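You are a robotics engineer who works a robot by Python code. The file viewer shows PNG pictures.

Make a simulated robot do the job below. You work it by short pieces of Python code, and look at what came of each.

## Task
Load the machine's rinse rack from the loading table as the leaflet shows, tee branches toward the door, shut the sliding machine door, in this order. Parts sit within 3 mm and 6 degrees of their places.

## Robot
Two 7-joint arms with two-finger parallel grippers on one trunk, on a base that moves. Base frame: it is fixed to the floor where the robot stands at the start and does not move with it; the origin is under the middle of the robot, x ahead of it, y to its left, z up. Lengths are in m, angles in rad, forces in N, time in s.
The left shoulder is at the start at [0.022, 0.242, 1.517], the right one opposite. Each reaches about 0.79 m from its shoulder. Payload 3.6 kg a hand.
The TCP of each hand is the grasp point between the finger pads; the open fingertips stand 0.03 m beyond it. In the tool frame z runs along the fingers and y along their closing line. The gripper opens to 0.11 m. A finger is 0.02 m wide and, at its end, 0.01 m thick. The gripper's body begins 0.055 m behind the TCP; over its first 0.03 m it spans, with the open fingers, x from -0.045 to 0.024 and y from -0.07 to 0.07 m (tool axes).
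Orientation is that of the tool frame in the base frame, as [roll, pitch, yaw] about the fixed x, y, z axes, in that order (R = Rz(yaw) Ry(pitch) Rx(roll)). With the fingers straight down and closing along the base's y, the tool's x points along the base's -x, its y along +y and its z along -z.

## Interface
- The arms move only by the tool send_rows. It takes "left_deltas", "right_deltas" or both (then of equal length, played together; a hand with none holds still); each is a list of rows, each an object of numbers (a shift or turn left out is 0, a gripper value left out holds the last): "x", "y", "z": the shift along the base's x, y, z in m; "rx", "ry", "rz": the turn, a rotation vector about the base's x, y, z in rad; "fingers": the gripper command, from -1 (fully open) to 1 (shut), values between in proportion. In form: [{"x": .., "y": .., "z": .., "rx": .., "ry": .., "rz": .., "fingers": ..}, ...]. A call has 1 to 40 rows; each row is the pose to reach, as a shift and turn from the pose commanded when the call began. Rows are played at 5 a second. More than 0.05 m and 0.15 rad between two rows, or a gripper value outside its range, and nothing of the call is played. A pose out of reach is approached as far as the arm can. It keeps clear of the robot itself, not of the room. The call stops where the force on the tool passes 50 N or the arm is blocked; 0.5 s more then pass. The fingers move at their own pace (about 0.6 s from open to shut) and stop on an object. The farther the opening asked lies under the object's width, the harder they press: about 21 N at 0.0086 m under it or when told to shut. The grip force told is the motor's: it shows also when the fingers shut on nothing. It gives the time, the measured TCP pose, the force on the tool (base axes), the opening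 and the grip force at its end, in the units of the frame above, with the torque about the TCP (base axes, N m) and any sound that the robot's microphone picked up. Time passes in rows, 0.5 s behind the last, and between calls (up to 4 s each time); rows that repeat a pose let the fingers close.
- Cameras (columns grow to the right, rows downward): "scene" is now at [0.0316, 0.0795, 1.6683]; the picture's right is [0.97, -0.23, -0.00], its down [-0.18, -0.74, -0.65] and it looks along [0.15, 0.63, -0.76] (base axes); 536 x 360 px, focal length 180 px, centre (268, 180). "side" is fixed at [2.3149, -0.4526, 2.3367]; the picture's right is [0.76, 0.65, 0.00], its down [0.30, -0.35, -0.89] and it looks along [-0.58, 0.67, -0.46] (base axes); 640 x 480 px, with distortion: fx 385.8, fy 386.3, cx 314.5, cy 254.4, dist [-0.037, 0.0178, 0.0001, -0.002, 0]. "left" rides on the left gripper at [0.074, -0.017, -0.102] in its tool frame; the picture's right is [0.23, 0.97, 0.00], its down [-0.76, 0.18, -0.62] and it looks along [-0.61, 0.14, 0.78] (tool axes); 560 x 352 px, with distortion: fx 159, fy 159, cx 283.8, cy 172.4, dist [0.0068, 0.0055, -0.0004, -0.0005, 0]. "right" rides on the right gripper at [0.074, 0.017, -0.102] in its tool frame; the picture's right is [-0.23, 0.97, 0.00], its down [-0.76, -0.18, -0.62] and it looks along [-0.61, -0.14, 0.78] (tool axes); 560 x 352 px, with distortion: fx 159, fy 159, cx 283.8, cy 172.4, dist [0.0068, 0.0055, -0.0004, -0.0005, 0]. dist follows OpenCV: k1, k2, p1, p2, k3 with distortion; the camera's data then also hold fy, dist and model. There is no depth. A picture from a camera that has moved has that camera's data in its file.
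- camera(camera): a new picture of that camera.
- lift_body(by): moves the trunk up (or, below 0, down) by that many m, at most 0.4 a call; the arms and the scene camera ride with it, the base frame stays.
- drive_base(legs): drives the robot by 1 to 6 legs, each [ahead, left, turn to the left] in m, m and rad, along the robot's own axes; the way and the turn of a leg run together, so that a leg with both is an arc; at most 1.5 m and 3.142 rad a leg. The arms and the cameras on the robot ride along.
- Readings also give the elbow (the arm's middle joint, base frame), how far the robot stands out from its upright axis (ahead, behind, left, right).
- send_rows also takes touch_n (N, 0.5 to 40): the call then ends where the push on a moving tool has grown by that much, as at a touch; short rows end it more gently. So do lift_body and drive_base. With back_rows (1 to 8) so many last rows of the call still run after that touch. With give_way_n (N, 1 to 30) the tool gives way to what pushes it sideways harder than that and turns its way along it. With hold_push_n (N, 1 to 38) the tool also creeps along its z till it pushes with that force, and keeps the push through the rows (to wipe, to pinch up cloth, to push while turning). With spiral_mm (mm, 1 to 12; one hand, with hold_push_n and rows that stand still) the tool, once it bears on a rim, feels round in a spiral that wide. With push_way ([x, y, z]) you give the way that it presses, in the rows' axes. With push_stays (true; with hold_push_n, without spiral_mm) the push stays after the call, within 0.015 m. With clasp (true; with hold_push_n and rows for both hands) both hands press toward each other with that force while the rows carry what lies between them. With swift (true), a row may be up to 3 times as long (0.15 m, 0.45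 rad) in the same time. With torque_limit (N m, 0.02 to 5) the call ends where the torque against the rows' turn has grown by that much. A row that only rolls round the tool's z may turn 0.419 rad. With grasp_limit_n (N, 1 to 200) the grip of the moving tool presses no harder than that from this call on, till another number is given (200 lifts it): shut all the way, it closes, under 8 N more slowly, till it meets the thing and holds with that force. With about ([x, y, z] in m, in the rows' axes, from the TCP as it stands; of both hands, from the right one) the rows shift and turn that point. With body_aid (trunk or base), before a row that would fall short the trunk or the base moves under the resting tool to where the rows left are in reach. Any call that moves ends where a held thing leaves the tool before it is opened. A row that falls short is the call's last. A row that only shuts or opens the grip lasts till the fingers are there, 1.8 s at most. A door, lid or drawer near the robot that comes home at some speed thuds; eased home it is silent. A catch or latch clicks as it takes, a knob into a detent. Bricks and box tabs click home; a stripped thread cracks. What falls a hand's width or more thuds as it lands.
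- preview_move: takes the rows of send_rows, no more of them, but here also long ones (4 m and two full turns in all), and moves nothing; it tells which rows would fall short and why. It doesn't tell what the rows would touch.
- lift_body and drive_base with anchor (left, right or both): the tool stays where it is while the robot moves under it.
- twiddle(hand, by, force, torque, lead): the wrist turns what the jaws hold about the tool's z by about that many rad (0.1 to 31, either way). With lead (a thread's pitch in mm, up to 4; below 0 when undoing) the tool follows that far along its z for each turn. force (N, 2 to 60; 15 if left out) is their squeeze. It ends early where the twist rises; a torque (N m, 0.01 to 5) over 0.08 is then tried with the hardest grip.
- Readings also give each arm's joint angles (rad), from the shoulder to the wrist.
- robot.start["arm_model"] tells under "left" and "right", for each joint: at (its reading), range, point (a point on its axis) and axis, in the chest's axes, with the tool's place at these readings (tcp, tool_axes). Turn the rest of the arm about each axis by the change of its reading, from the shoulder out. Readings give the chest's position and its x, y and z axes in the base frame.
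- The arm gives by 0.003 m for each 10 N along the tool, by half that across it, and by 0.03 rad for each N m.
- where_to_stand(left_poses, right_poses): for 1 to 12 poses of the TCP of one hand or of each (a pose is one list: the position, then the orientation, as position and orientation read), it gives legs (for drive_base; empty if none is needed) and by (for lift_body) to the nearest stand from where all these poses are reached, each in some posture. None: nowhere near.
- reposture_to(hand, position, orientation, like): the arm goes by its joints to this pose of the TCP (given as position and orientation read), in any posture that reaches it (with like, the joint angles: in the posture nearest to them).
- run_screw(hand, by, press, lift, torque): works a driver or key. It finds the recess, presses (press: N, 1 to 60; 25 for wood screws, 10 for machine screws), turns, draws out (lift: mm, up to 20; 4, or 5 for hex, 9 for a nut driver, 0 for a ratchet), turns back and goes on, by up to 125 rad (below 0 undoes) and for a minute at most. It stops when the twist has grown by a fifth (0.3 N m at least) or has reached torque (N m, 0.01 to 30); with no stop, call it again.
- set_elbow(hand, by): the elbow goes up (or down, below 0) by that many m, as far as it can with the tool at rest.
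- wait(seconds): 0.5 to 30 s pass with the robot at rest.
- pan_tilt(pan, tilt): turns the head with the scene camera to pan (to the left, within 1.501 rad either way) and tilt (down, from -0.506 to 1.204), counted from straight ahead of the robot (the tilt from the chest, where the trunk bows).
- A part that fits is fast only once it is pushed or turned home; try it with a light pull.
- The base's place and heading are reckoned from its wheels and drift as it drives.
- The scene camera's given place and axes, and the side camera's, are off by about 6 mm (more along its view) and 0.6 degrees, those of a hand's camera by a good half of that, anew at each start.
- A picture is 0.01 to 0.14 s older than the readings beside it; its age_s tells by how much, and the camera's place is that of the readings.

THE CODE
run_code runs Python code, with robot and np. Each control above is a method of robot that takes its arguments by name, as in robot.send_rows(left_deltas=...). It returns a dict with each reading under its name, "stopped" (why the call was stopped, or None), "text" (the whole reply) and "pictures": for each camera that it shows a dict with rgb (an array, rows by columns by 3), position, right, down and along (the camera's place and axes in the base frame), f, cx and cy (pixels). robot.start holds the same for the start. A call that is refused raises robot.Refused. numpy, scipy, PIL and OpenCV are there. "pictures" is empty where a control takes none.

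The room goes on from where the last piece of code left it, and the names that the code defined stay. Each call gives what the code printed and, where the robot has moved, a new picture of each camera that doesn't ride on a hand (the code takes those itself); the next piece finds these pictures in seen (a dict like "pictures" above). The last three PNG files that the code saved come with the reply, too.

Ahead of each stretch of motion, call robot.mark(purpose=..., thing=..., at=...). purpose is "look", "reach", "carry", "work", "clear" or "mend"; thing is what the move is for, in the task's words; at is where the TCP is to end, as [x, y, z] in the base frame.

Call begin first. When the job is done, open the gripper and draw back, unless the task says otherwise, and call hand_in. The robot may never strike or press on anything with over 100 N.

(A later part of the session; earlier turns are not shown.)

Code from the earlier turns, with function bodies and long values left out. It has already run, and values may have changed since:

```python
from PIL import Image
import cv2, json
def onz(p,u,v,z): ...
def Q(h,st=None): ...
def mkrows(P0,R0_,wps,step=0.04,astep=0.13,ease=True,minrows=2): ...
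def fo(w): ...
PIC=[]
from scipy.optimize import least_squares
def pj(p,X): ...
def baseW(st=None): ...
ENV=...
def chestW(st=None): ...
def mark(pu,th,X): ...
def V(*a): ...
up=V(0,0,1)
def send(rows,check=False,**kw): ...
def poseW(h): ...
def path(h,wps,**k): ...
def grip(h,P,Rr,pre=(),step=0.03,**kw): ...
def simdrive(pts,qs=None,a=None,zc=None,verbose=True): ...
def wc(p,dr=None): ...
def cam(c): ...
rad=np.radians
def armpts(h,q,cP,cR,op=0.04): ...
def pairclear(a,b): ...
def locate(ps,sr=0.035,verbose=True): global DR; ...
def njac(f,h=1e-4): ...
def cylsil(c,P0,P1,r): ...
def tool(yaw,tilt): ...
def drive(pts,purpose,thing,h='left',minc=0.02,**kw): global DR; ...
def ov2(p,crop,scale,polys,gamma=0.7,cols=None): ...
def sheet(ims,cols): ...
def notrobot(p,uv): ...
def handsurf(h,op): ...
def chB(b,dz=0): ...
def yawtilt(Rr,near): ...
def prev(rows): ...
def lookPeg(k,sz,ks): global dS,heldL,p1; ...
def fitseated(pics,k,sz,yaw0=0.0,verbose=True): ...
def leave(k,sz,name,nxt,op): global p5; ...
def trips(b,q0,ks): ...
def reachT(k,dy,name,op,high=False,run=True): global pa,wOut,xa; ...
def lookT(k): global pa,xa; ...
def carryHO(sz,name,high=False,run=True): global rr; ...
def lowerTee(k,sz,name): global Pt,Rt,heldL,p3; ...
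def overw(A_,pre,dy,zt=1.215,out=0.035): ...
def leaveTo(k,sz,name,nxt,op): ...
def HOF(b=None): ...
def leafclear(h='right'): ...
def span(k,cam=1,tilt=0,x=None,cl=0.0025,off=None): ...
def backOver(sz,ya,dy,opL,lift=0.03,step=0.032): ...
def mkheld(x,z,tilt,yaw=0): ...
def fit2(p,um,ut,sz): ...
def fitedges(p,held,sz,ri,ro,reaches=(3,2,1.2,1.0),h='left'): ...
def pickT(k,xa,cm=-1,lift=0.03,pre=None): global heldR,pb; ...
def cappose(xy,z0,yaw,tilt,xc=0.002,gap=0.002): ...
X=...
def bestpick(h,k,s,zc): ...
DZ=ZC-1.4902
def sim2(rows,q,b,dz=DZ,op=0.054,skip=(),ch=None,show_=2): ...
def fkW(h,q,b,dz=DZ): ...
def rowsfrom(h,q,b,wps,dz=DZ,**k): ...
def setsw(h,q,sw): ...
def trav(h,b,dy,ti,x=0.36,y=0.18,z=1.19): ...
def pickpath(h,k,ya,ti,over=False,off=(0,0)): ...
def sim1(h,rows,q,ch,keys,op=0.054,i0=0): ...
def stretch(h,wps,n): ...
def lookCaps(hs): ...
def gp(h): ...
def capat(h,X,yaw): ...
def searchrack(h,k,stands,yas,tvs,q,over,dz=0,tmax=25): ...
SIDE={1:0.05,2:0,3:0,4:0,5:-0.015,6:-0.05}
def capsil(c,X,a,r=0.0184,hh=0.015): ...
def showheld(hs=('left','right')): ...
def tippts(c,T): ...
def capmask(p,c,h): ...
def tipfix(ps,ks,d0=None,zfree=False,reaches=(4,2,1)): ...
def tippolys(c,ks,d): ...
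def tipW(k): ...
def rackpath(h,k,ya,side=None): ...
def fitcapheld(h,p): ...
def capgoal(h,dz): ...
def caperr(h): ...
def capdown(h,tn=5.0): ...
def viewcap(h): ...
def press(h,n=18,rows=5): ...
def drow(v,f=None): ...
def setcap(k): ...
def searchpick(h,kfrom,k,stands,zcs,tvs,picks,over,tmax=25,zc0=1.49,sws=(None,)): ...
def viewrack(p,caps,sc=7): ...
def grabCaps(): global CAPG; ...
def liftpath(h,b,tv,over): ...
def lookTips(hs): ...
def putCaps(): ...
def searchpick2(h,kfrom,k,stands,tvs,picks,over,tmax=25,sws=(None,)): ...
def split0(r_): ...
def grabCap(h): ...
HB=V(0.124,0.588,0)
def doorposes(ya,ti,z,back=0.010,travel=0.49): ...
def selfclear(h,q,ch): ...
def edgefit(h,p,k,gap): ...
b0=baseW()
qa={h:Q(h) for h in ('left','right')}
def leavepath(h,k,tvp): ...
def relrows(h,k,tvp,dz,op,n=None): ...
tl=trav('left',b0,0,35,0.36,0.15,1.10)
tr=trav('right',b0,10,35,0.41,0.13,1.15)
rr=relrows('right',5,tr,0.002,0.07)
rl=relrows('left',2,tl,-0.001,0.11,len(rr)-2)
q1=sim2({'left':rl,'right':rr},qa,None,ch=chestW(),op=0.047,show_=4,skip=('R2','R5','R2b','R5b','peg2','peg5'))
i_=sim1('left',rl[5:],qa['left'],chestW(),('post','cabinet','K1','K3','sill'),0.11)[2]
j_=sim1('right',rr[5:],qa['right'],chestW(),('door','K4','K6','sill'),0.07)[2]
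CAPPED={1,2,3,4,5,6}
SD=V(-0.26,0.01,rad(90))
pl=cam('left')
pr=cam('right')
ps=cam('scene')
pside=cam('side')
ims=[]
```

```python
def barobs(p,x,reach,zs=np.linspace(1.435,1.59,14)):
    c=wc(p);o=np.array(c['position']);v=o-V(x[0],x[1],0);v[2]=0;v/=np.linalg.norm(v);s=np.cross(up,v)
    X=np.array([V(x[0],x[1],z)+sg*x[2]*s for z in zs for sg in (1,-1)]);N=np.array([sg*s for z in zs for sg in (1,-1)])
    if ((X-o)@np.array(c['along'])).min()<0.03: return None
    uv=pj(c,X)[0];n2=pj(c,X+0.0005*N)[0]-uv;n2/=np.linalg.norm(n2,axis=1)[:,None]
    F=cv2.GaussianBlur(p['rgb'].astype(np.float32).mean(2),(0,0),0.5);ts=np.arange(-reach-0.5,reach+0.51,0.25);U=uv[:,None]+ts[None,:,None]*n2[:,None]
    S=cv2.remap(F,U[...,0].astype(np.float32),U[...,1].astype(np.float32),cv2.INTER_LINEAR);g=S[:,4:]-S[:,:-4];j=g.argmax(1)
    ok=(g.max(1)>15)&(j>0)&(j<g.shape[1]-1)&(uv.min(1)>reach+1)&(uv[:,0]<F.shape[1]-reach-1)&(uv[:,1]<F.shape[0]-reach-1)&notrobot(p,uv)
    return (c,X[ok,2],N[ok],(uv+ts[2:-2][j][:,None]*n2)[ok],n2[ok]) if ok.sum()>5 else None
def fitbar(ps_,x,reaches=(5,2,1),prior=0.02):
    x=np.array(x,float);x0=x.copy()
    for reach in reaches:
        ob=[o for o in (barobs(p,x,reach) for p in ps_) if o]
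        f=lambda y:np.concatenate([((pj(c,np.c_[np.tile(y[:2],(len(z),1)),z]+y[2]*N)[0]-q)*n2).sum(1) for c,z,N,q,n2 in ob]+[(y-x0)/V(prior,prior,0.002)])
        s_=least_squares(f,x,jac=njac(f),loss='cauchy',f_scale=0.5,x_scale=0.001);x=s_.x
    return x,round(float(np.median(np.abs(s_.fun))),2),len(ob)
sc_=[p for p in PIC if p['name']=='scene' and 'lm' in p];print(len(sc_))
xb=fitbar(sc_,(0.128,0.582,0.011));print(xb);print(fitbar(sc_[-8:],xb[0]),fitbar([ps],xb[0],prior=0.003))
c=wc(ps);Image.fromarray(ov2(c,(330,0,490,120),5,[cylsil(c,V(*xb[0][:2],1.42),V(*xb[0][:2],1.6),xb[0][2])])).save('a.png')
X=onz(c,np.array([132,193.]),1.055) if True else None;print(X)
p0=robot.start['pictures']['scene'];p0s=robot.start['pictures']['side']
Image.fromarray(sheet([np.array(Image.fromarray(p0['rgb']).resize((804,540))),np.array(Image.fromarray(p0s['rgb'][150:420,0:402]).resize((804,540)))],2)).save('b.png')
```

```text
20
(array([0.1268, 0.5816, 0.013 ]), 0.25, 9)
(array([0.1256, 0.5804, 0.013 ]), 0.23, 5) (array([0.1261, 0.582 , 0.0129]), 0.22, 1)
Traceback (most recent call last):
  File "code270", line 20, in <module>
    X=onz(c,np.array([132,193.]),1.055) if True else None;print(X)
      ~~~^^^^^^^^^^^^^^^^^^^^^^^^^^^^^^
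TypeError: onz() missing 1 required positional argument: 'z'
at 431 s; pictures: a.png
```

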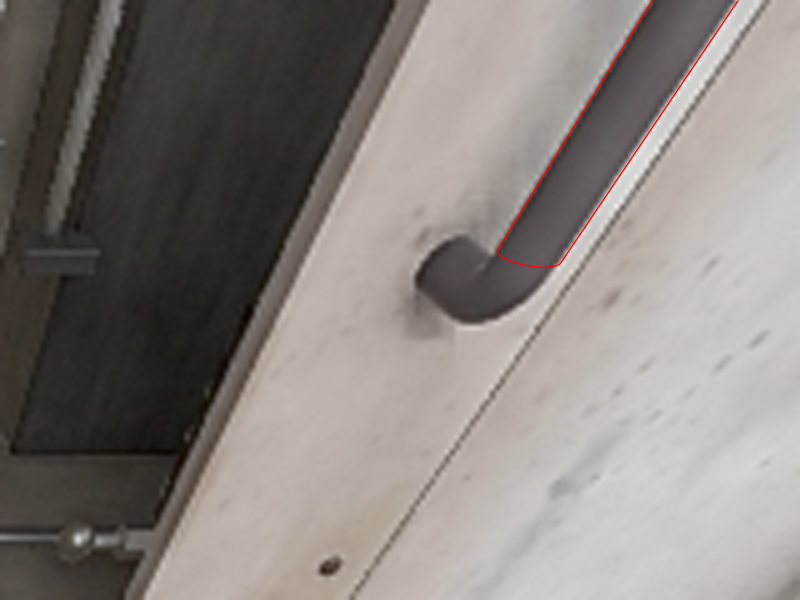

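```python
X=onz(wc(ps),132,193.,1.055);print(X);ims=[]
for i,p in enumerate(PIC):
    if 'DR' not in p and p['name']!='side': continue
    c=wc(p);v=X-np.array(c['position']);uv=pj(c,X[None])[0][0];H_,W_=p['rgb'].shape[:2]
    if np.array(c['along'])@v>0.35*np.linalg.norm(v) and 5<uv[0]<W_-5 and 5<uv[1]<H_-5:
        ims.append(np.array(Image.fromarray(p['rgb']).crop((int(uv[0])-35,int(uv[1])-35,int(uv[0])+35,int(uv[1])+35)).resize((350,350),Image.LANCZOS)));print(i,p['name'],p['st']['clock'] if 'st' in p else None)
    if len(ims)>=5: break
Image.fromarray(sheet(ims,5)).save('a.png')
HB=V(0.125,0.583,0);ENV['handle']=(V(0.112,0.570,1.38),V(0.138,0.63,1.64),None,None)
qa={h:Q(h) for h in ('left','right')};ch=chestW()
for ya,ti,z in ((90,72,1.48),(93,72,1.48),(90,80,1.49)):
    pre,g,e=doorposes(ya,ti,z,back=0.004,travel=0.52)
    P,R_=poseW('right');mid=(V(0.05,0.46,1.36),tool(rad(ya+3),rad(55)))
    r1=path('right',[mid,pre],step=0.045);q3,s,i3=sim1('right',r1,qa['right'],ch,('door','handle'),0.07)
    q4,s,i4=sim1('right',mkrows(*pre,[g]),q3,ch,('door',),0.07);q5,s,i5=sim1('right',mkrows(*g,[e]),q4,ch,('door','post','cabinet','latch'),0.025)
    print('  ',ya,ti,z,len(r1),i3,'|',i4,'|',i5,np.round(q5,1),selfclear('right',q5,ch),round(pairclear(armpts('left',qa['left'],*ch),armpts('right',q5,*ch)),3))
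    Xs,nm=handsurf('right',0.024);Xs=g[0]+Xs@g[1].T;d=np.linalg.norm(Xs[:,:2]-HB[:2],axis=1)-0.012;m=np.array([n[0] not in 'fg' for n in nm]);print('    body to bar',d[m].min(),'lowest tip',Xs[~m][:,2].min())
```

```text
[-0.7288  0.4244  1.055 ]
13 left 27.0
15 scene 27.0
23 left 41.5
25 scene 41.5
26 left 53.2
   90 72 1.48 11 (0.0, 0.11, 1.15, 0.11, (0.037, 'handle', 'hand', 10), 74) | (0.0, 0.47, 1.14, 0.13, (0.018, 'door', 'hand', 2), 69) | (0.0, 0.14, 1.21, 0.16, (0.018, 'door', 'hand', 0), 75) [ 1.6 -0.3 -1.2  1.2  0.8 -1.8  1.8] 0.111 0.173
    body to bar 0.030093326654985885 lowest tip 1.4612189250058
   93 72 1.48 11 (0.0, 0.11, 1.06, 0.11, (0.037, 'handle', 'hand', 10), 74) | (0.0, 0.49, 1.07, 0.12, (0.016, 'door', 'hand', 2), 69) | (0.0, 0.17, 1.14, 0.15, (0.017, 'door', 'hand', 0), 75) [ 1.6 -0.2 -1.2  1.2  0.8 -1.8  1.8] 0.115 0.171
    body to bar 0.0300933266549859 lowest tip 1.4612189250058
   90 80 1.49 11 (0.0, 0.11, 1.0, 0.12, (0.037, 'handle', 'hand', 10), 76) | (0.0, 0.43, 0.99, 0.12, (0.019, 'door', 'hand', 2), 71) | (0.0, 0.14, 1.07, 0.16, (0.019, 'door', 'hand', 1), 71) [ 1.5 -0.3 -1.2  1.2  0.6 -1.8  1.8] 0.108 0.171
    body to bar 0.038176610242992695 lowest tip 1.47494247713987
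at 431 s; pictures: a.png
```

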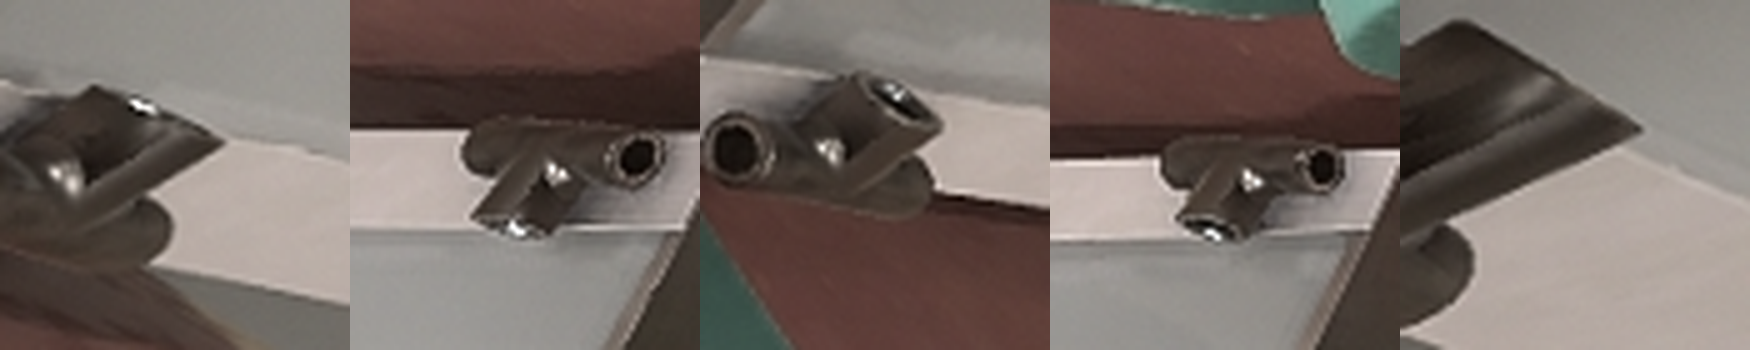

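```python
DYA,DTI,DZH=92,72,1.48
pre,g,e=doorposes(DYA,DTI,DZH,back=0.004,travel=0.52)
mid=(V(0.02,0.48,1.33),tool(rad(95),rad(54)))
r1=path('right',[mid,pre],step=0.045);q3,s,i3=sim1('right',r1,qa['right'],ch,('door','handle'),0.07);print(len(r1),i3)
assert i3[4][0]>0.03 and i3[0]==0
mark('reach','sliding machine door',g[0]);send({'right':r1},check=True)
pr=cam('right');ps=cam('scene');c=wc(pr)
ob=barobs(pr,(0.125,0.583,0.012),8,np.linspace(1.43,1.56,14))
Image.fromarray(ov2(c,(130,0,430,260),4,[cylsil(c,HB+1.42*up,HB+1.56*up,0.012)])).save('a.png')
print(fitbar([pr],(0.125,0.583,0.012),prior=0.005),fitbar([pr,ps],(0.125,0.583,0.012)))
```

```text
11 (0.0, 0.2, 1.09, 0.09, (0.033, 'handle', 'hand', 9), 74)
left [-0.4105  0.3736  1.1034] F [-0.4  0.3  0.1] T [0.   0.   0.02] open 0.1098 0.0 q [-0.01  0.24 -0.52  2.27  0.52 -1.97  1.19] elb [-0.565  0.053  1.13 ]
right [0.1282 0.507  1.4808] F [ 0.3 -0.8  0.4] T [-0.01 -0.03  0.03] open 0.0701 0.1 q [ 1.22  1.41 -0.82  2.1   1.21 -1.09  1.08] elb [0.281 0.103 1.431]
base [-0.2652  0.0086  1.5626] chest z 1.4408 t 434.0
(array([0.1242, 0.5828, 0.0133]), 0.21, 1) (array([0.124 , 0.5796, 0.0131]), 0.19, 2)
at 434 s; pictures: scene, side, a.png
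```

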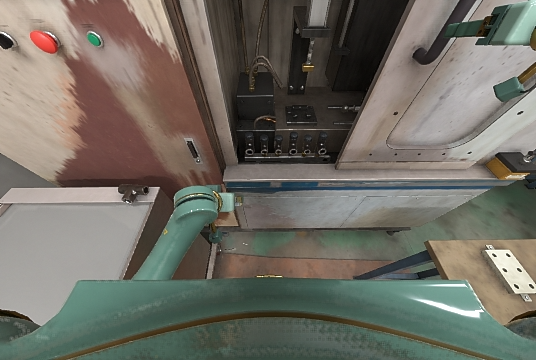

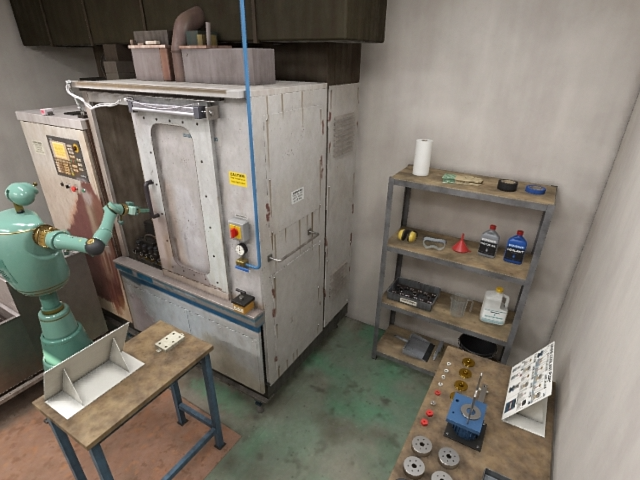

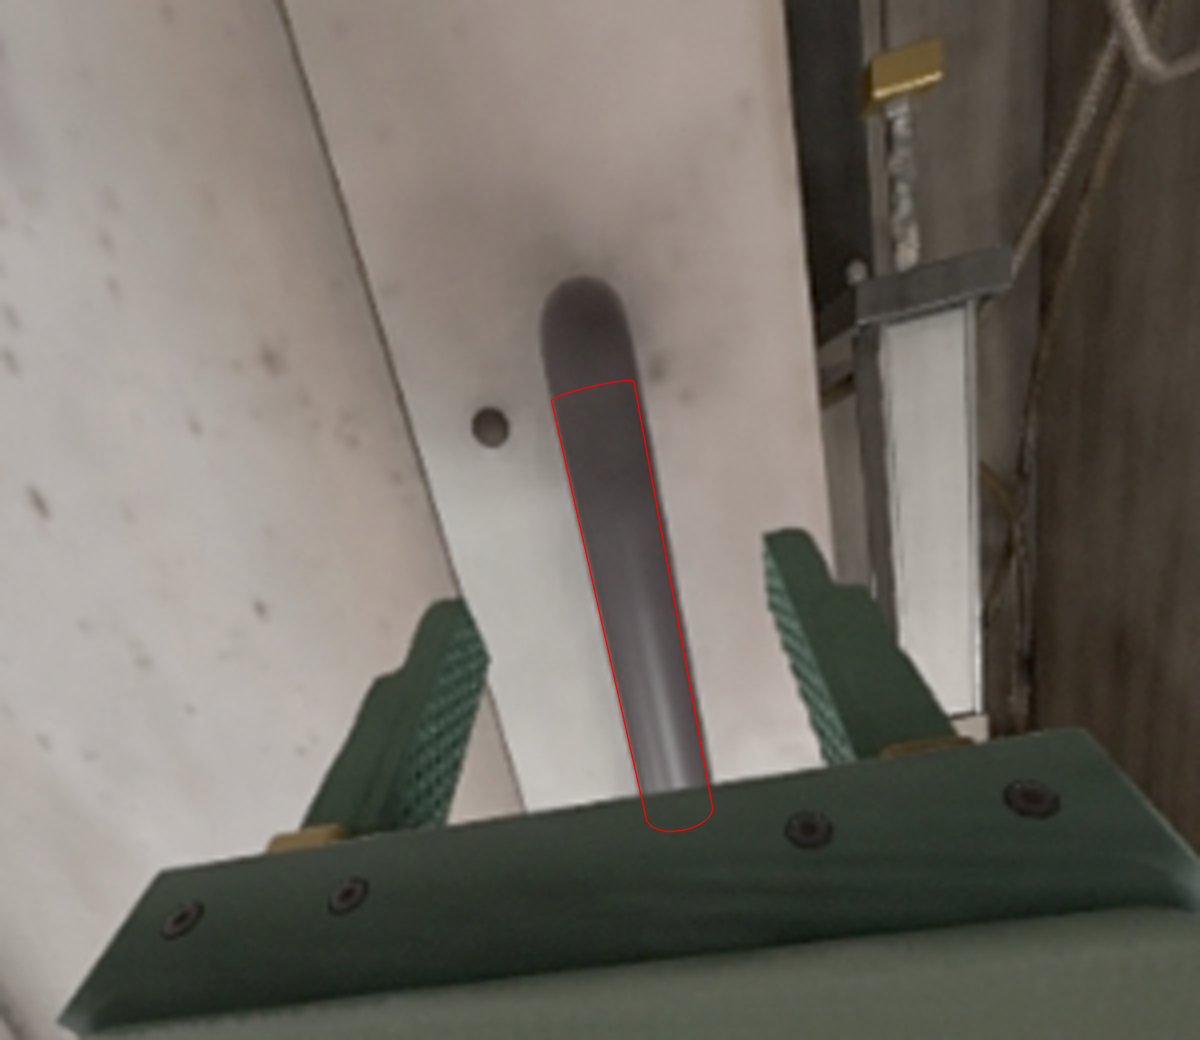

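```python
HB=V(0.124,0.581,0);pre,g,e=doorposes(DYA,DTI,DZH,back=0.003,travel=0.52)
mark('reach','sliding machine door',g[0]);grip('right',*g,step=0.03)
P,R_=poseW('right');print(P-g[0])
st=np.cumsum([0.008,0.016,0.024,0.03]+[0.034]*8+[0.028,0.02,0.012]);print(st[-1])
rr=[(P+V(-s,0,0),R_,None) for s in st]
print(prev({'right':rr+[(P+V(-s,0,0),R_,None) for s in (0.45,0.48,0.51,0.53)]}))
pr=cam('right');Image.fromarray(pr['rgb']).resize((1120,704)).save('a.png')
```

```text
left [-0.4087  0.3729  1.103 ] F [-0.1  0.2 -0.1] T [ 0.01 -0.01 -0.03] open 0.1098 0.0 q [-0.01  0.24 -0.52  2.26  0.51 -1.95  1.19] elb [-0.568  0.053  1.135]
right [0.1243 0.5777 1.4799] F [2.1 0.7 0.6] T [ 0.01 -0.03  0.  ] open 0.0267 21.1 q [ 1.26  1.18 -0.86  1.85  1.15 -1.1   0.97] elb [0.26  0.168 1.413]
base [-0.2651  0.0086  1.5626] chest z 1.4438 t 436.0
[ 0.0002 -0.0003 -0.0001]
0.41000000000000014
every row is in reach
at 436 s; pictures: scene, side, a.png
```

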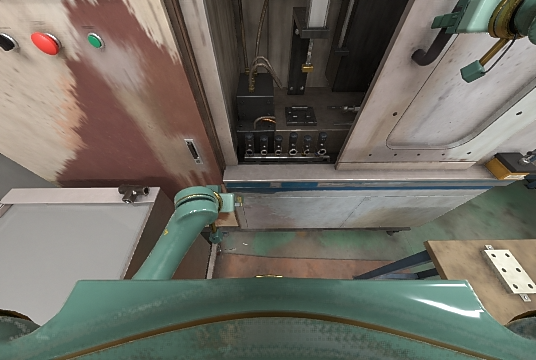

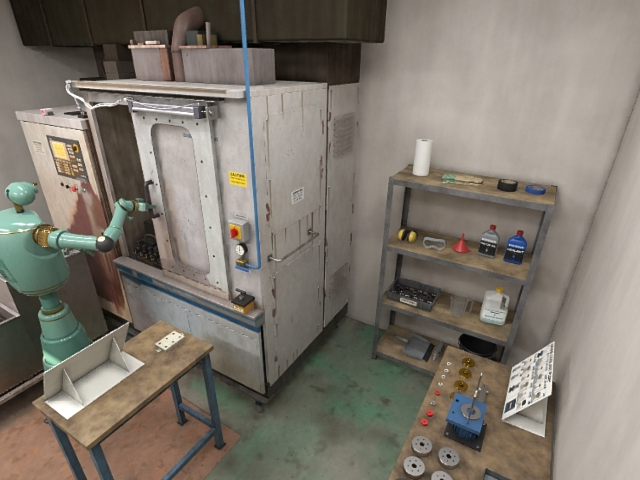

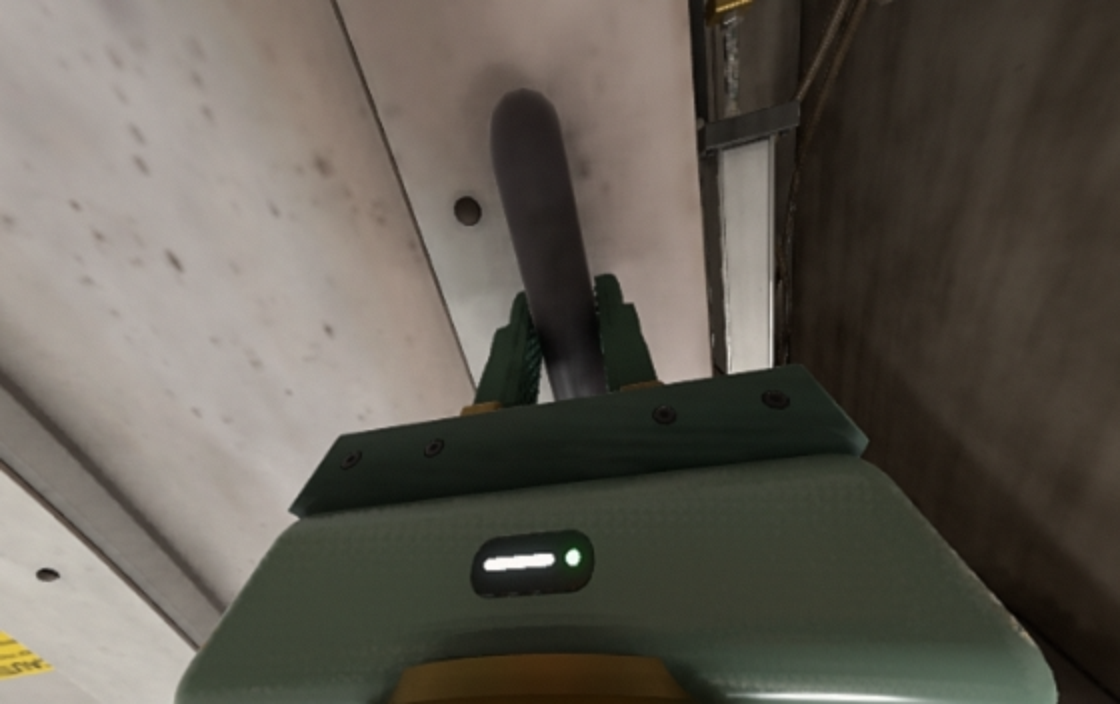

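```python
Pd0=P.copy()
mark('work','sliding machine door',P+V(-0.47,0,0))
x=send({'right':rr},give_way_n=8);print(poseW('right')[0]-Pd0,np.degrees(yawtilt(poseW('right')[1],1.5)))
pr=cam('right');pl=cam('left');Image.fromarray(sheet([pl['rgb'],pr['rgb']],2)).resize((1680,528)).save('a.png')
```

```text
left [-0.408   0.3715  1.1045] F [-0.2  0.3 -0.5] T [-0.01 -0.01  0.  ] open 0.1098 0.1 q [-0.01  0.24 -0.52  2.26  0.51 -1.95  1.19] elb [-0.568  0.053  1.135]
right [-0.2785  0.5767  1.4792] F [16.8 -6.1 -0.6] T [-0.06 -0.09 -0.24] open 0.0268 20.9 q [ 1.44  0.07 -1.09  1.62  0.83 -1.97  1.73] elb [-0.023  0.343  1.41 ]
base [-0.2652  0.0086  1.5626] chest z 1.4436 t 439.4
[-0.4027 -0.001  -0.0007] [91.2527 72.3073]
at 440 s; pictures: scene, side, a.png
```

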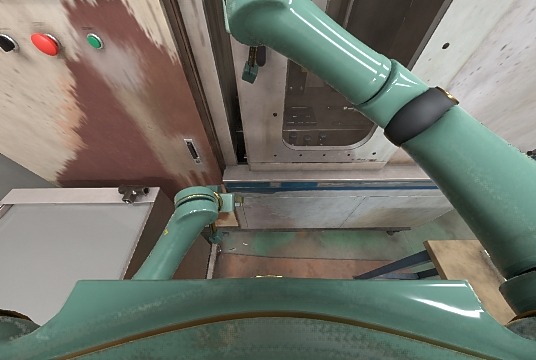

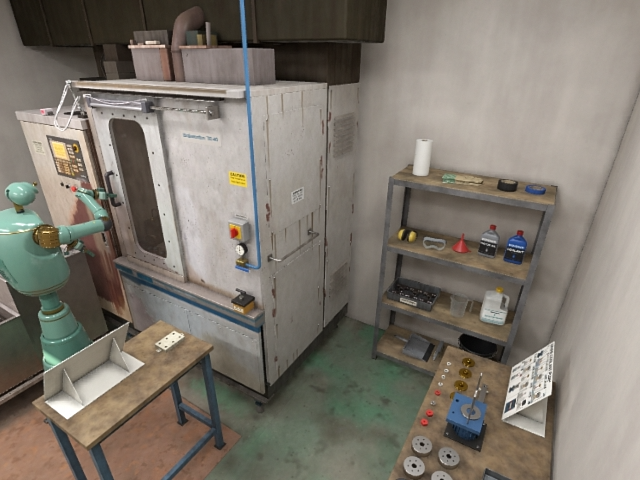

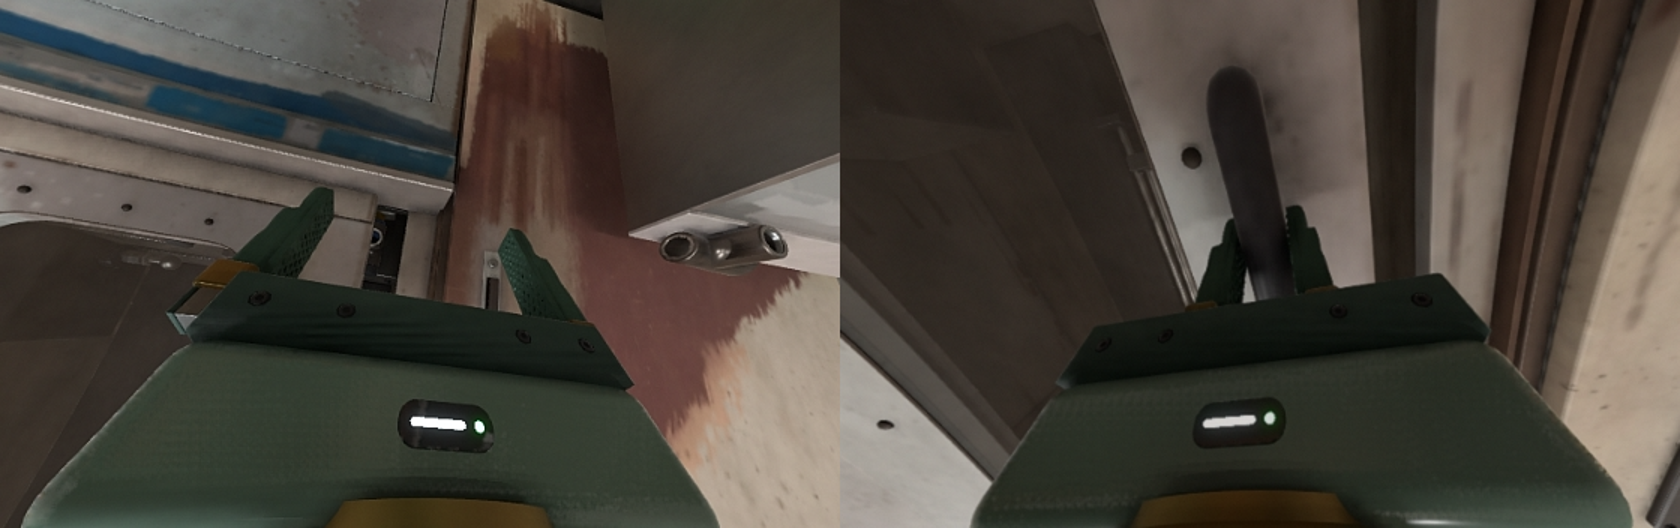

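```python
P,R_=poseW('right')
rr=[(P+V(-s,0,0),R_,None) for s in np.arange(0.01,0.1151,0.015)]
x=send({'right':rr},give_way_n=8,touch_n=14);print(poseW('right')[0]-Pd0)
pr=cam('right');pl=cam('left');Image.fromarray(sheet([pl['rgb'],pr['rgb']],2)).resize((1680,528)).save('a.png')
```

```text
STOPPED: stopped in row 6 (right hand): the force on the tool changed by as much as was asked; the commanded pose now lies on the row's line, as far along as the tool got
left [-0.4079  0.3713  1.1056] F [-0.7 -0.4  0.4] T [-0.   -0.03  0.  ] open 0.1098 0.1 q [-0.01  0.24 -0.52  2.26  0.52 -1.96  1.19] elb [-0.564  0.054  1.133]
right [-0.3463  0.577   1.4798] F [14.9 -6.4 -0.3] T [ 0.04  0.14 -0.29] open 0.027 20.8 q [ 1.47 -0.14 -1.11  1.38  0.75 -1.94  1.74] elb [-0.094  0.336  1.416]
base [-0.2655  0.0087  1.5646] chest z 1.4429 t 443.3
NOTE ['heard: thud', "stopped in row 6 (right hand): the force on the tool changed by as much as was asked; the commanded pose now lies on the row's line, as far along as the tool got"]
[-0.4706 -0.0007 -0.0001]
at 443 s; pictures: scene, side, a.png
```

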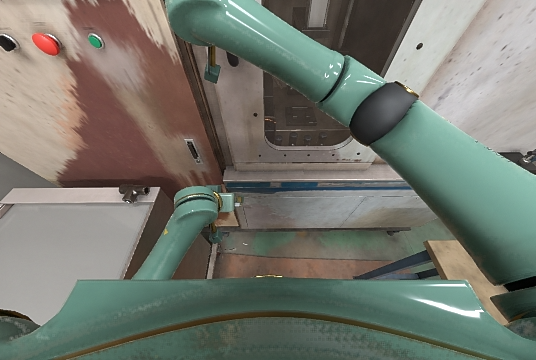

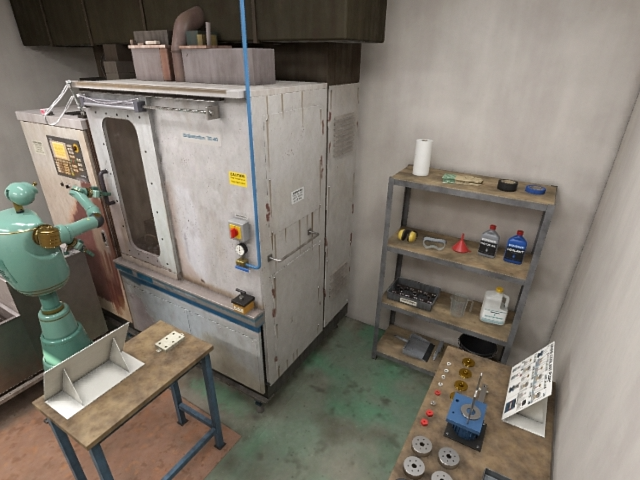

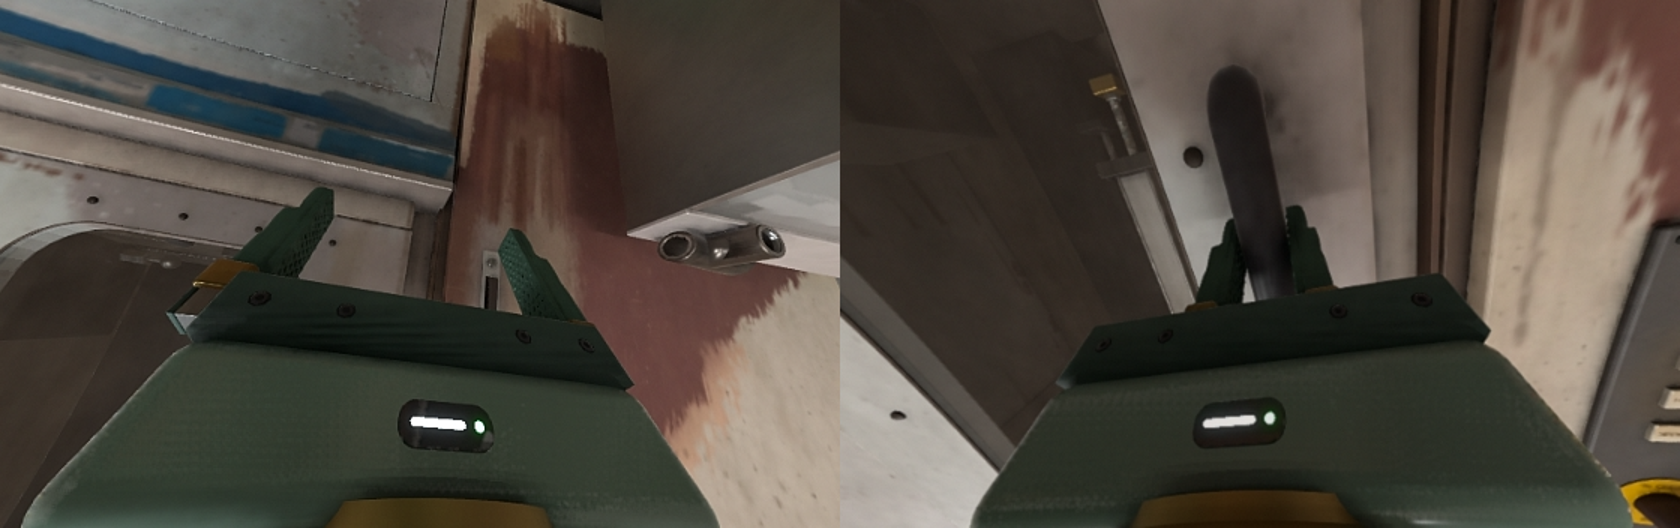

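```python
ps=cam('scene');c=wc(ps)
im=ov2(c,(225,95,365,175),10,[capsil(c,tipW(k)-0.012*up,up) for k in range(1,7)],gamma=0.8)
a=np.array(Image.fromarray(ps['rgb']).crop((255,115,355,160)).resize((1400,630),Image.BICUBIC)).astype(float);lo,hi=np.percentile(a,2),np.percentile(a,70);a=((a-lo)/(hi-lo)*200).clip(0,255).astype(np.uint8)
Image.fromarray(im).save('a.png');Image.fromarray(a).save('b.png')
```

```text
at 443 s; pictures: a.png, b.png
```

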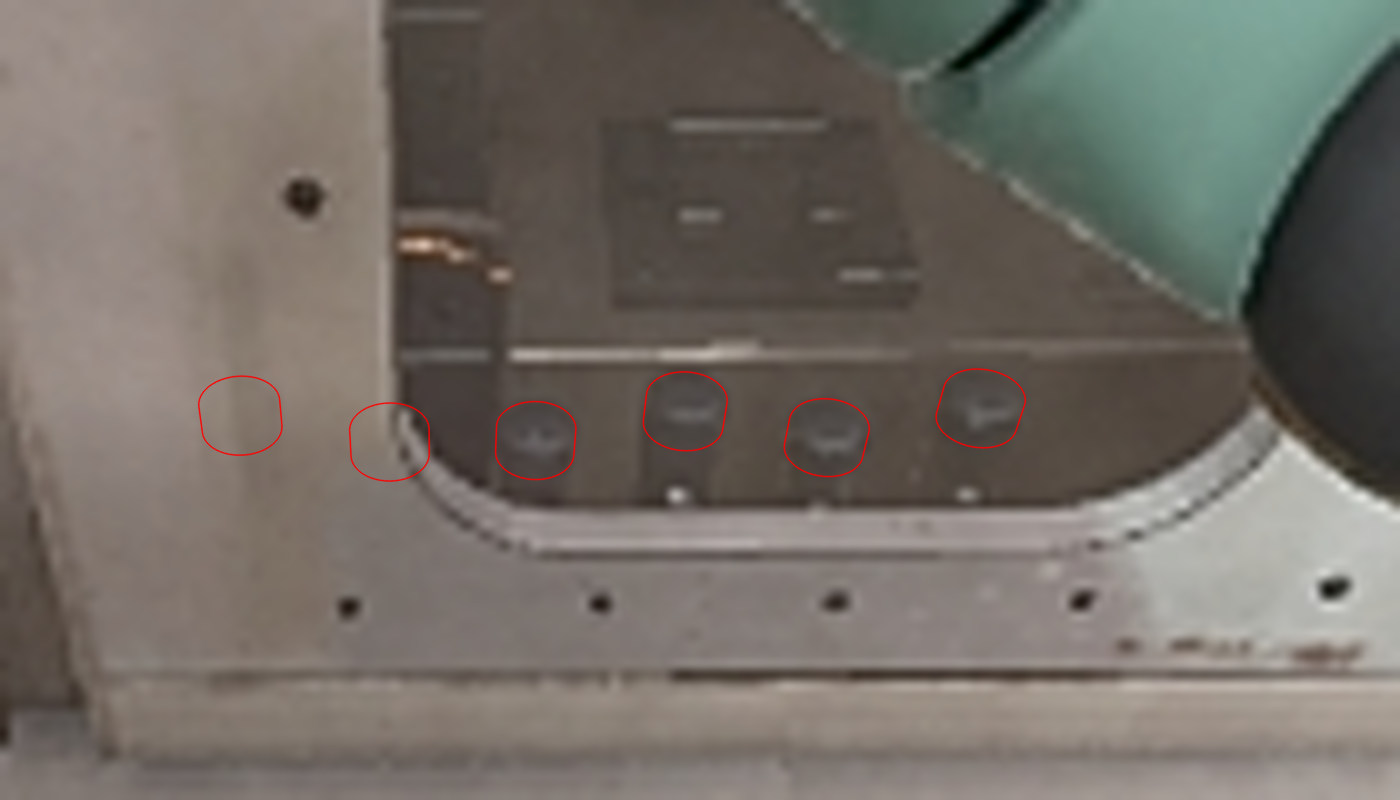

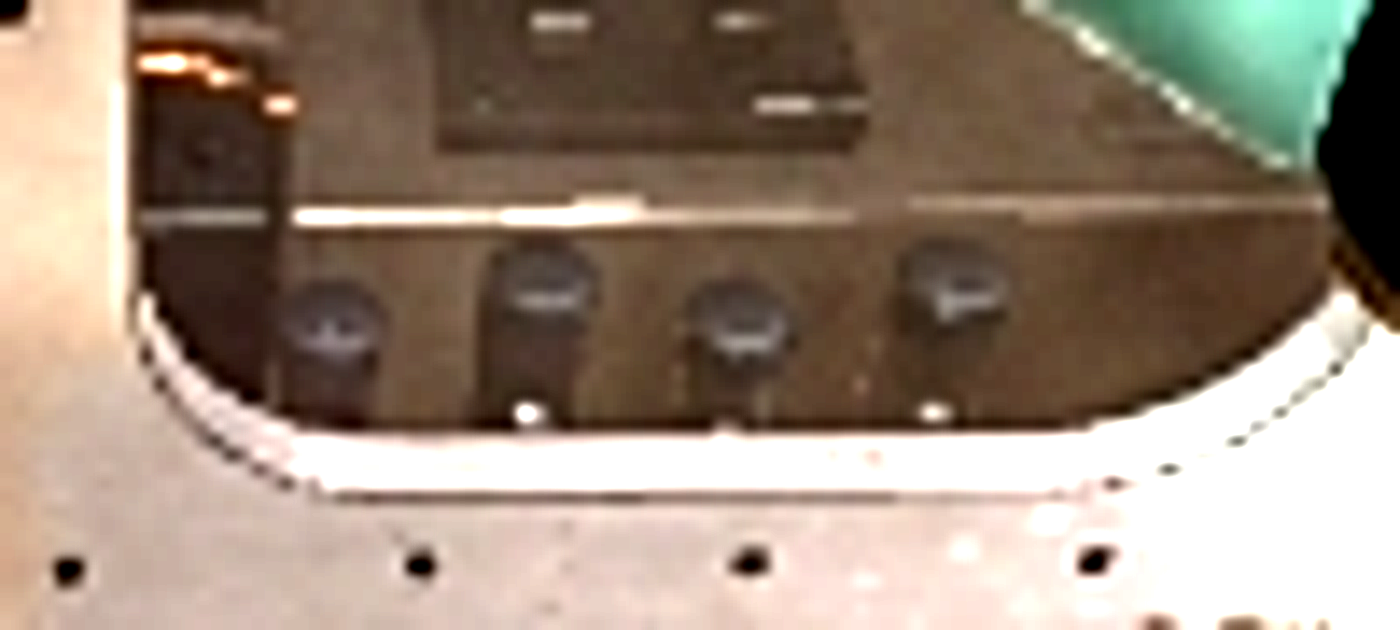

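```python
P,R_=poseW('right');Pd1=P.copy();qa={h:Q(h) for h in ('left','right')}
ENV['door']=(V(-0.418,0.629,0.92),V(0.23,0.659,2.2),None,None);ENV['handle']=(V(-0.36,0.567,1.38),V(-0.333,0.63,1.64),None,None)
end=(V(0.0,0.43,1.27),tool(rad(112),rad(32)))
P0=P+V(0.003,0,0)
rr=[(P0,R_,None),(P0,R_,fo(0.08))]+mkrows(P0,R_,[(P0+V(0.002,-0.075,0),R_),(V(-0.22,0.455,1.41),tool(rad(98),rad(58)),-1.0),end+(-1.0,)],step=0.045)
sim2({'right':rr},qa,None,ch=chestW(),op=0.08,show_=4);i_=sim1('right',rr,qa['right'],chestW(),('handle',),0.08)[2];print(i_,prev({'right':rr}))
```

```text
n16 e0.001 mg(0.02, 'r6') dq0.21 j6 1.95 pair 0.126 [(0.02, 'door', 'r', 'hand', 0), (0.023, 'handle', 'r', 'hand', 2), (0.046, 'post', 'r', 'hand', 1), (0.061, 'wallL', 'r', 'hand', 1)] sw [14, 23] [[0.5, 0.4, -0.0, 2.3, 1.9, -2.7, 1.3]]
(0.0, 0.02, 1.95, 0.21, (0.023, 'handle', 'hand', 2), 23) every row is in reach
at 443 s; pictures: scene, side
```

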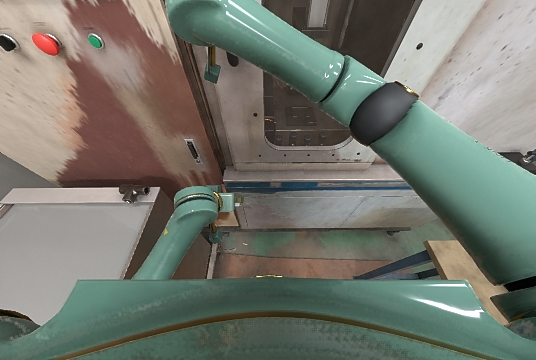

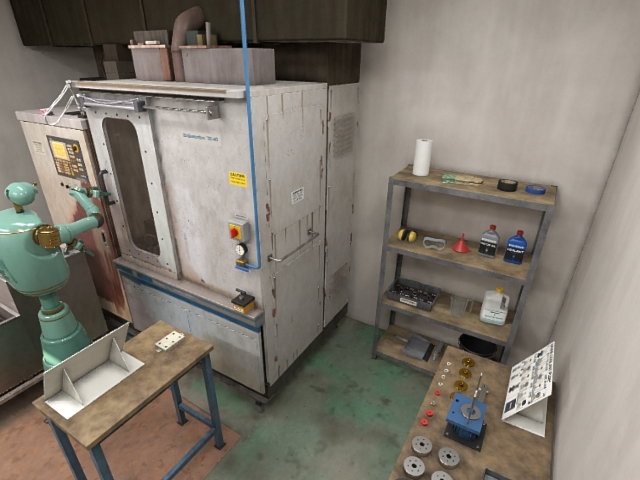

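```python
best=None
for ex,ez,ya,ti in [(-0.03,1.28,120,40),(-0.02,1.28,125,35),(-0.05,1.30,120,42),(0.0,1.27,125,38)]:
    end=(V(ex,0.47,ez),tool(rad(ya),rad(ti)))
    r_=[(P0,R_,None),(P0,R_,fo(0.08))]+mkrows(P0,R_,[(P0+V(0.002,-0.072,0),R_),(V(-0.22,0.475,1.42),tool(rad(104),rad(60)),-1.0),end+(-1.0,)],step=0.045)
    q_,s,i_=sim1('right',r_[4:],sim1('right',r_[:4],qa['right'],chestW(),('door',),0.08)[0],chestW(),('handle','door'),0.11)
    o=end[0]+end[1]@V(0.074,0.017,-0.102);T=tipW(1);t=(0.635-o[1])/(T[1]-o[1]);print(ex,ez,ya,ti,len(r_),i_,np.round(q_,1),'ray at door',o+t*(T-o))
    if best is None or i_[1]>best[0]: best=(i_[1],r_,end,i_)
assert best[0]>0.12 and best[3][4][0]>0.02
mark('clear','sliding machine door',best[2][0]);send({'right':best[1]},check=True)
pr=cam('right');pl=cam('left');ps=cam('scene')
c=wc(pr);uv=pj(c,np.array([tipW(1),tipW(6)]))[0];x0,y0=(uv.min(0)-35).astype(int).clip(0);x1,y1=(uv.max(0)+35).astype(int)
Image.fromarray(ov2(c,(x0,y0,x1,y1),8,[capsil(c,tipW(k)-0.012*up,up) for k in range(1,7)],gamma=0.6)).save('a.png')
Image.fromarray(sheet([pl['rgb'],pr['rgb']],2)).resize((1680,528)).save('b.png')
```

```text
-0.03 1.28 120 40 15 (0.0, 0.24, 1.93, 0.15, (0.051, 'handle', 'hand', 0), 43) [ 0.6  0.7 -0.3  2.1  1.6 -1.9  0.8] ray at door [-0.2481  0.635   1.1148]
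-0.02 1.28 125 35 15 (0.0, 0.24, 2.04, 0.16, (0.051, 'handle', 'hand', 0), 43) [ 0.7  0.7 -0.3  2.1  1.7 -2.   0.8] ray at door [-0.2412  0.635   1.1191]
-0.05 1.3 120 42 14 (0.0, 0.25, 1.97, 0.16, (0.051, 'handle', 'hand', 0), 42) [ 0.7  0.7 -0.4  2.2  1.6 -2.   0.9] ray at door [-0.2536  0.635   1.1189]
0.0 1.27 125 38 16 (0.0, 0.24, 1.9, 0.16, (0.051, 'handle', 'hand', 0), 44) [ 0.6  0.8 -0.3  2.1  1.7 -1.9  0.7] ray at door [-0.2358  0.635   1.1143]
left [-0.4102  0.3723  1.1047] F [ 0.1 -0.3 -0.2] T [ 0.01 -0.01 -0.01] open 0.1098 0.0 q [-0.01  0.24 -0.52  2.26  0.51 -1.95  1.19] elb [-0.569  0.055  1.136]
right [-0.0585  0.4726  1.2996] F [-0.8 -0.7  0.4] T [-0.03  0.01 -0.01] open 0.1099 0.1 q [ 0.67  0.7  -0.4   2.17  1.55 -1.9   0.9 ] elb [0.169 0.201 1.262]
base [-0.2652  0.0086  1.5626] chest z 1.4454 t 447.1
at 447 s; pictures: scene, side, a.png, b.png
```

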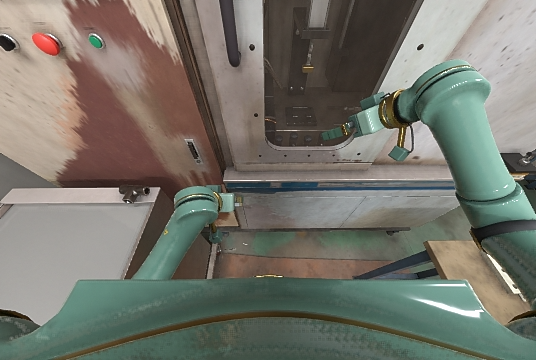

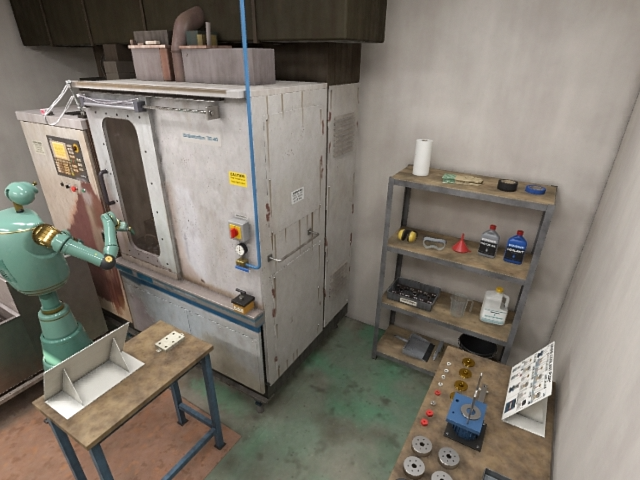

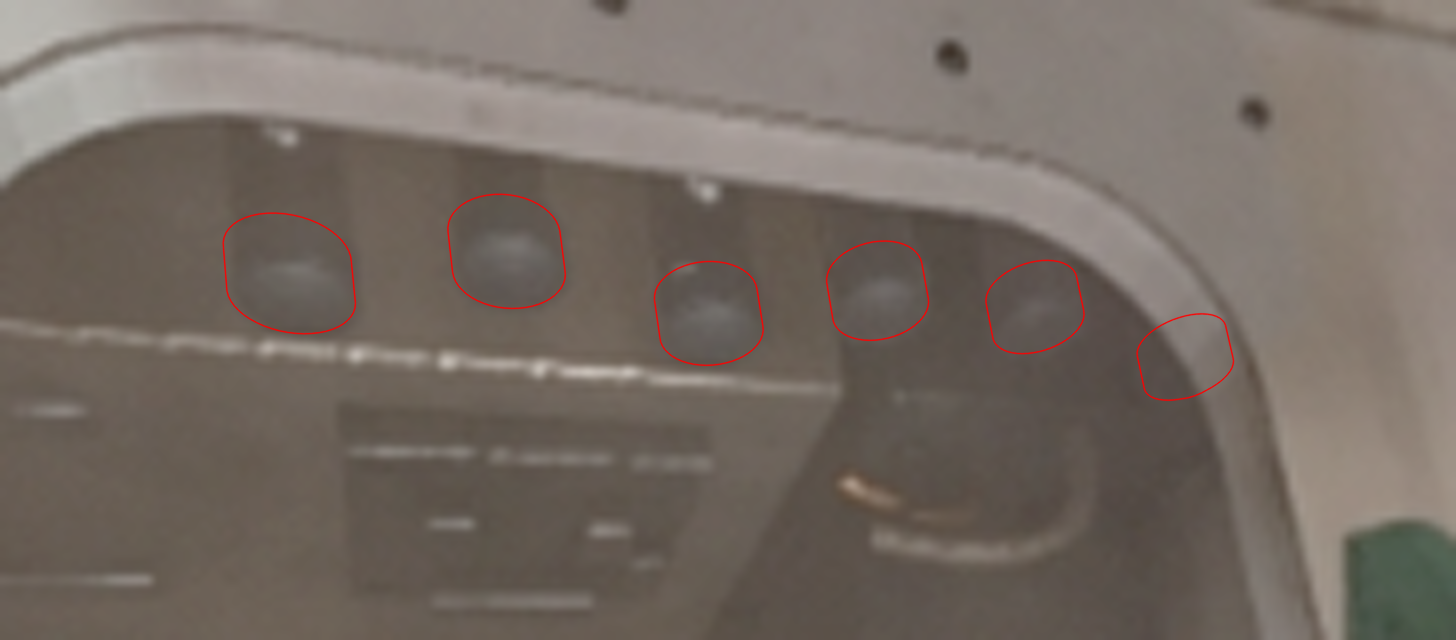

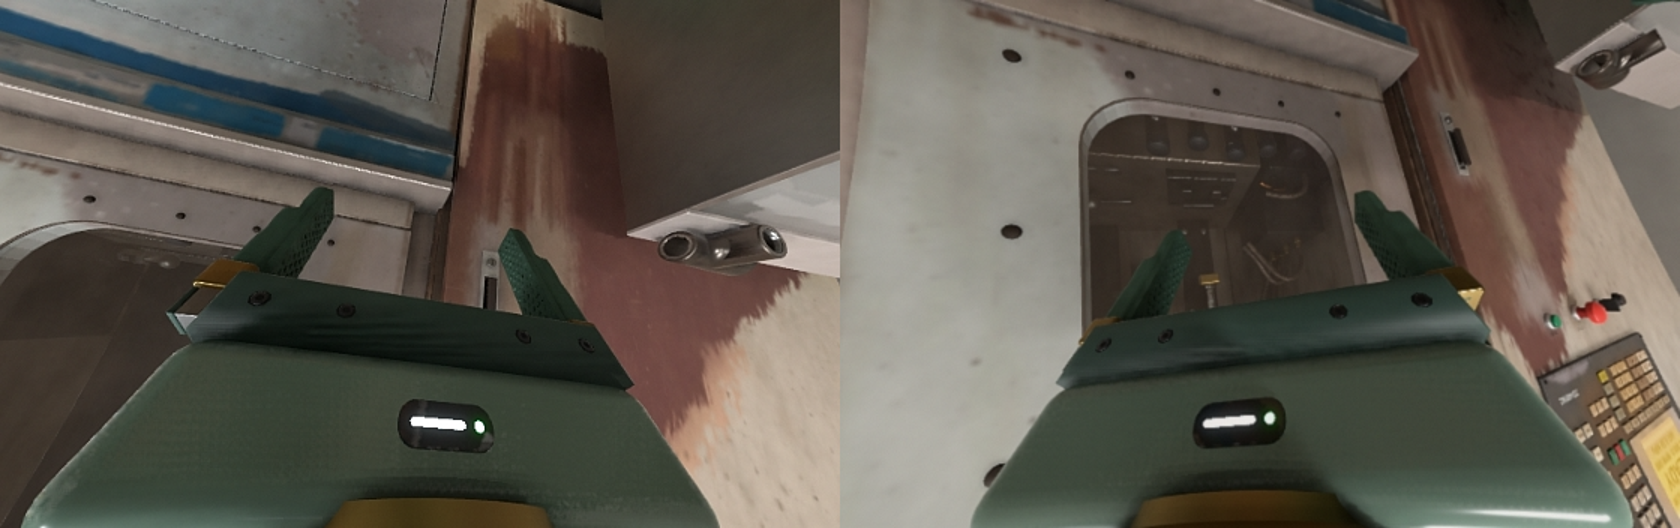

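```python
print(fitbar([ps],(-0.3466,0.581,0.013),prior=0.004),Pd1)
pside=cam('side');p0=robot.start['pictures']['side']['rgb']
d=np.abs(cv2.GaussianBlur(pside['rgb'].astype(np.float32),(0,0),1)-cv2.GaussianBlur(p0.astype(np.float32),(0,0),1)).mean(2)
Image.fromarray(sheet([p0,pside['rgb'],np.repeat((d*5).clip(0,255).astype(np.uint8)[...,None],3,2)],3)[:,:1920]).save('a.png')
Image.fromarray(ps['rgb']).crop((190,60,290,200)).resize((700,980),Image.BICUBIC).save('b.png')
```

```text
(array([-0.3448,  0.5811,  0.0132]), 0.2, 1) [-0.3459  0.5768  1.4798]
at 447 s; pictures: a.png, b.png
```

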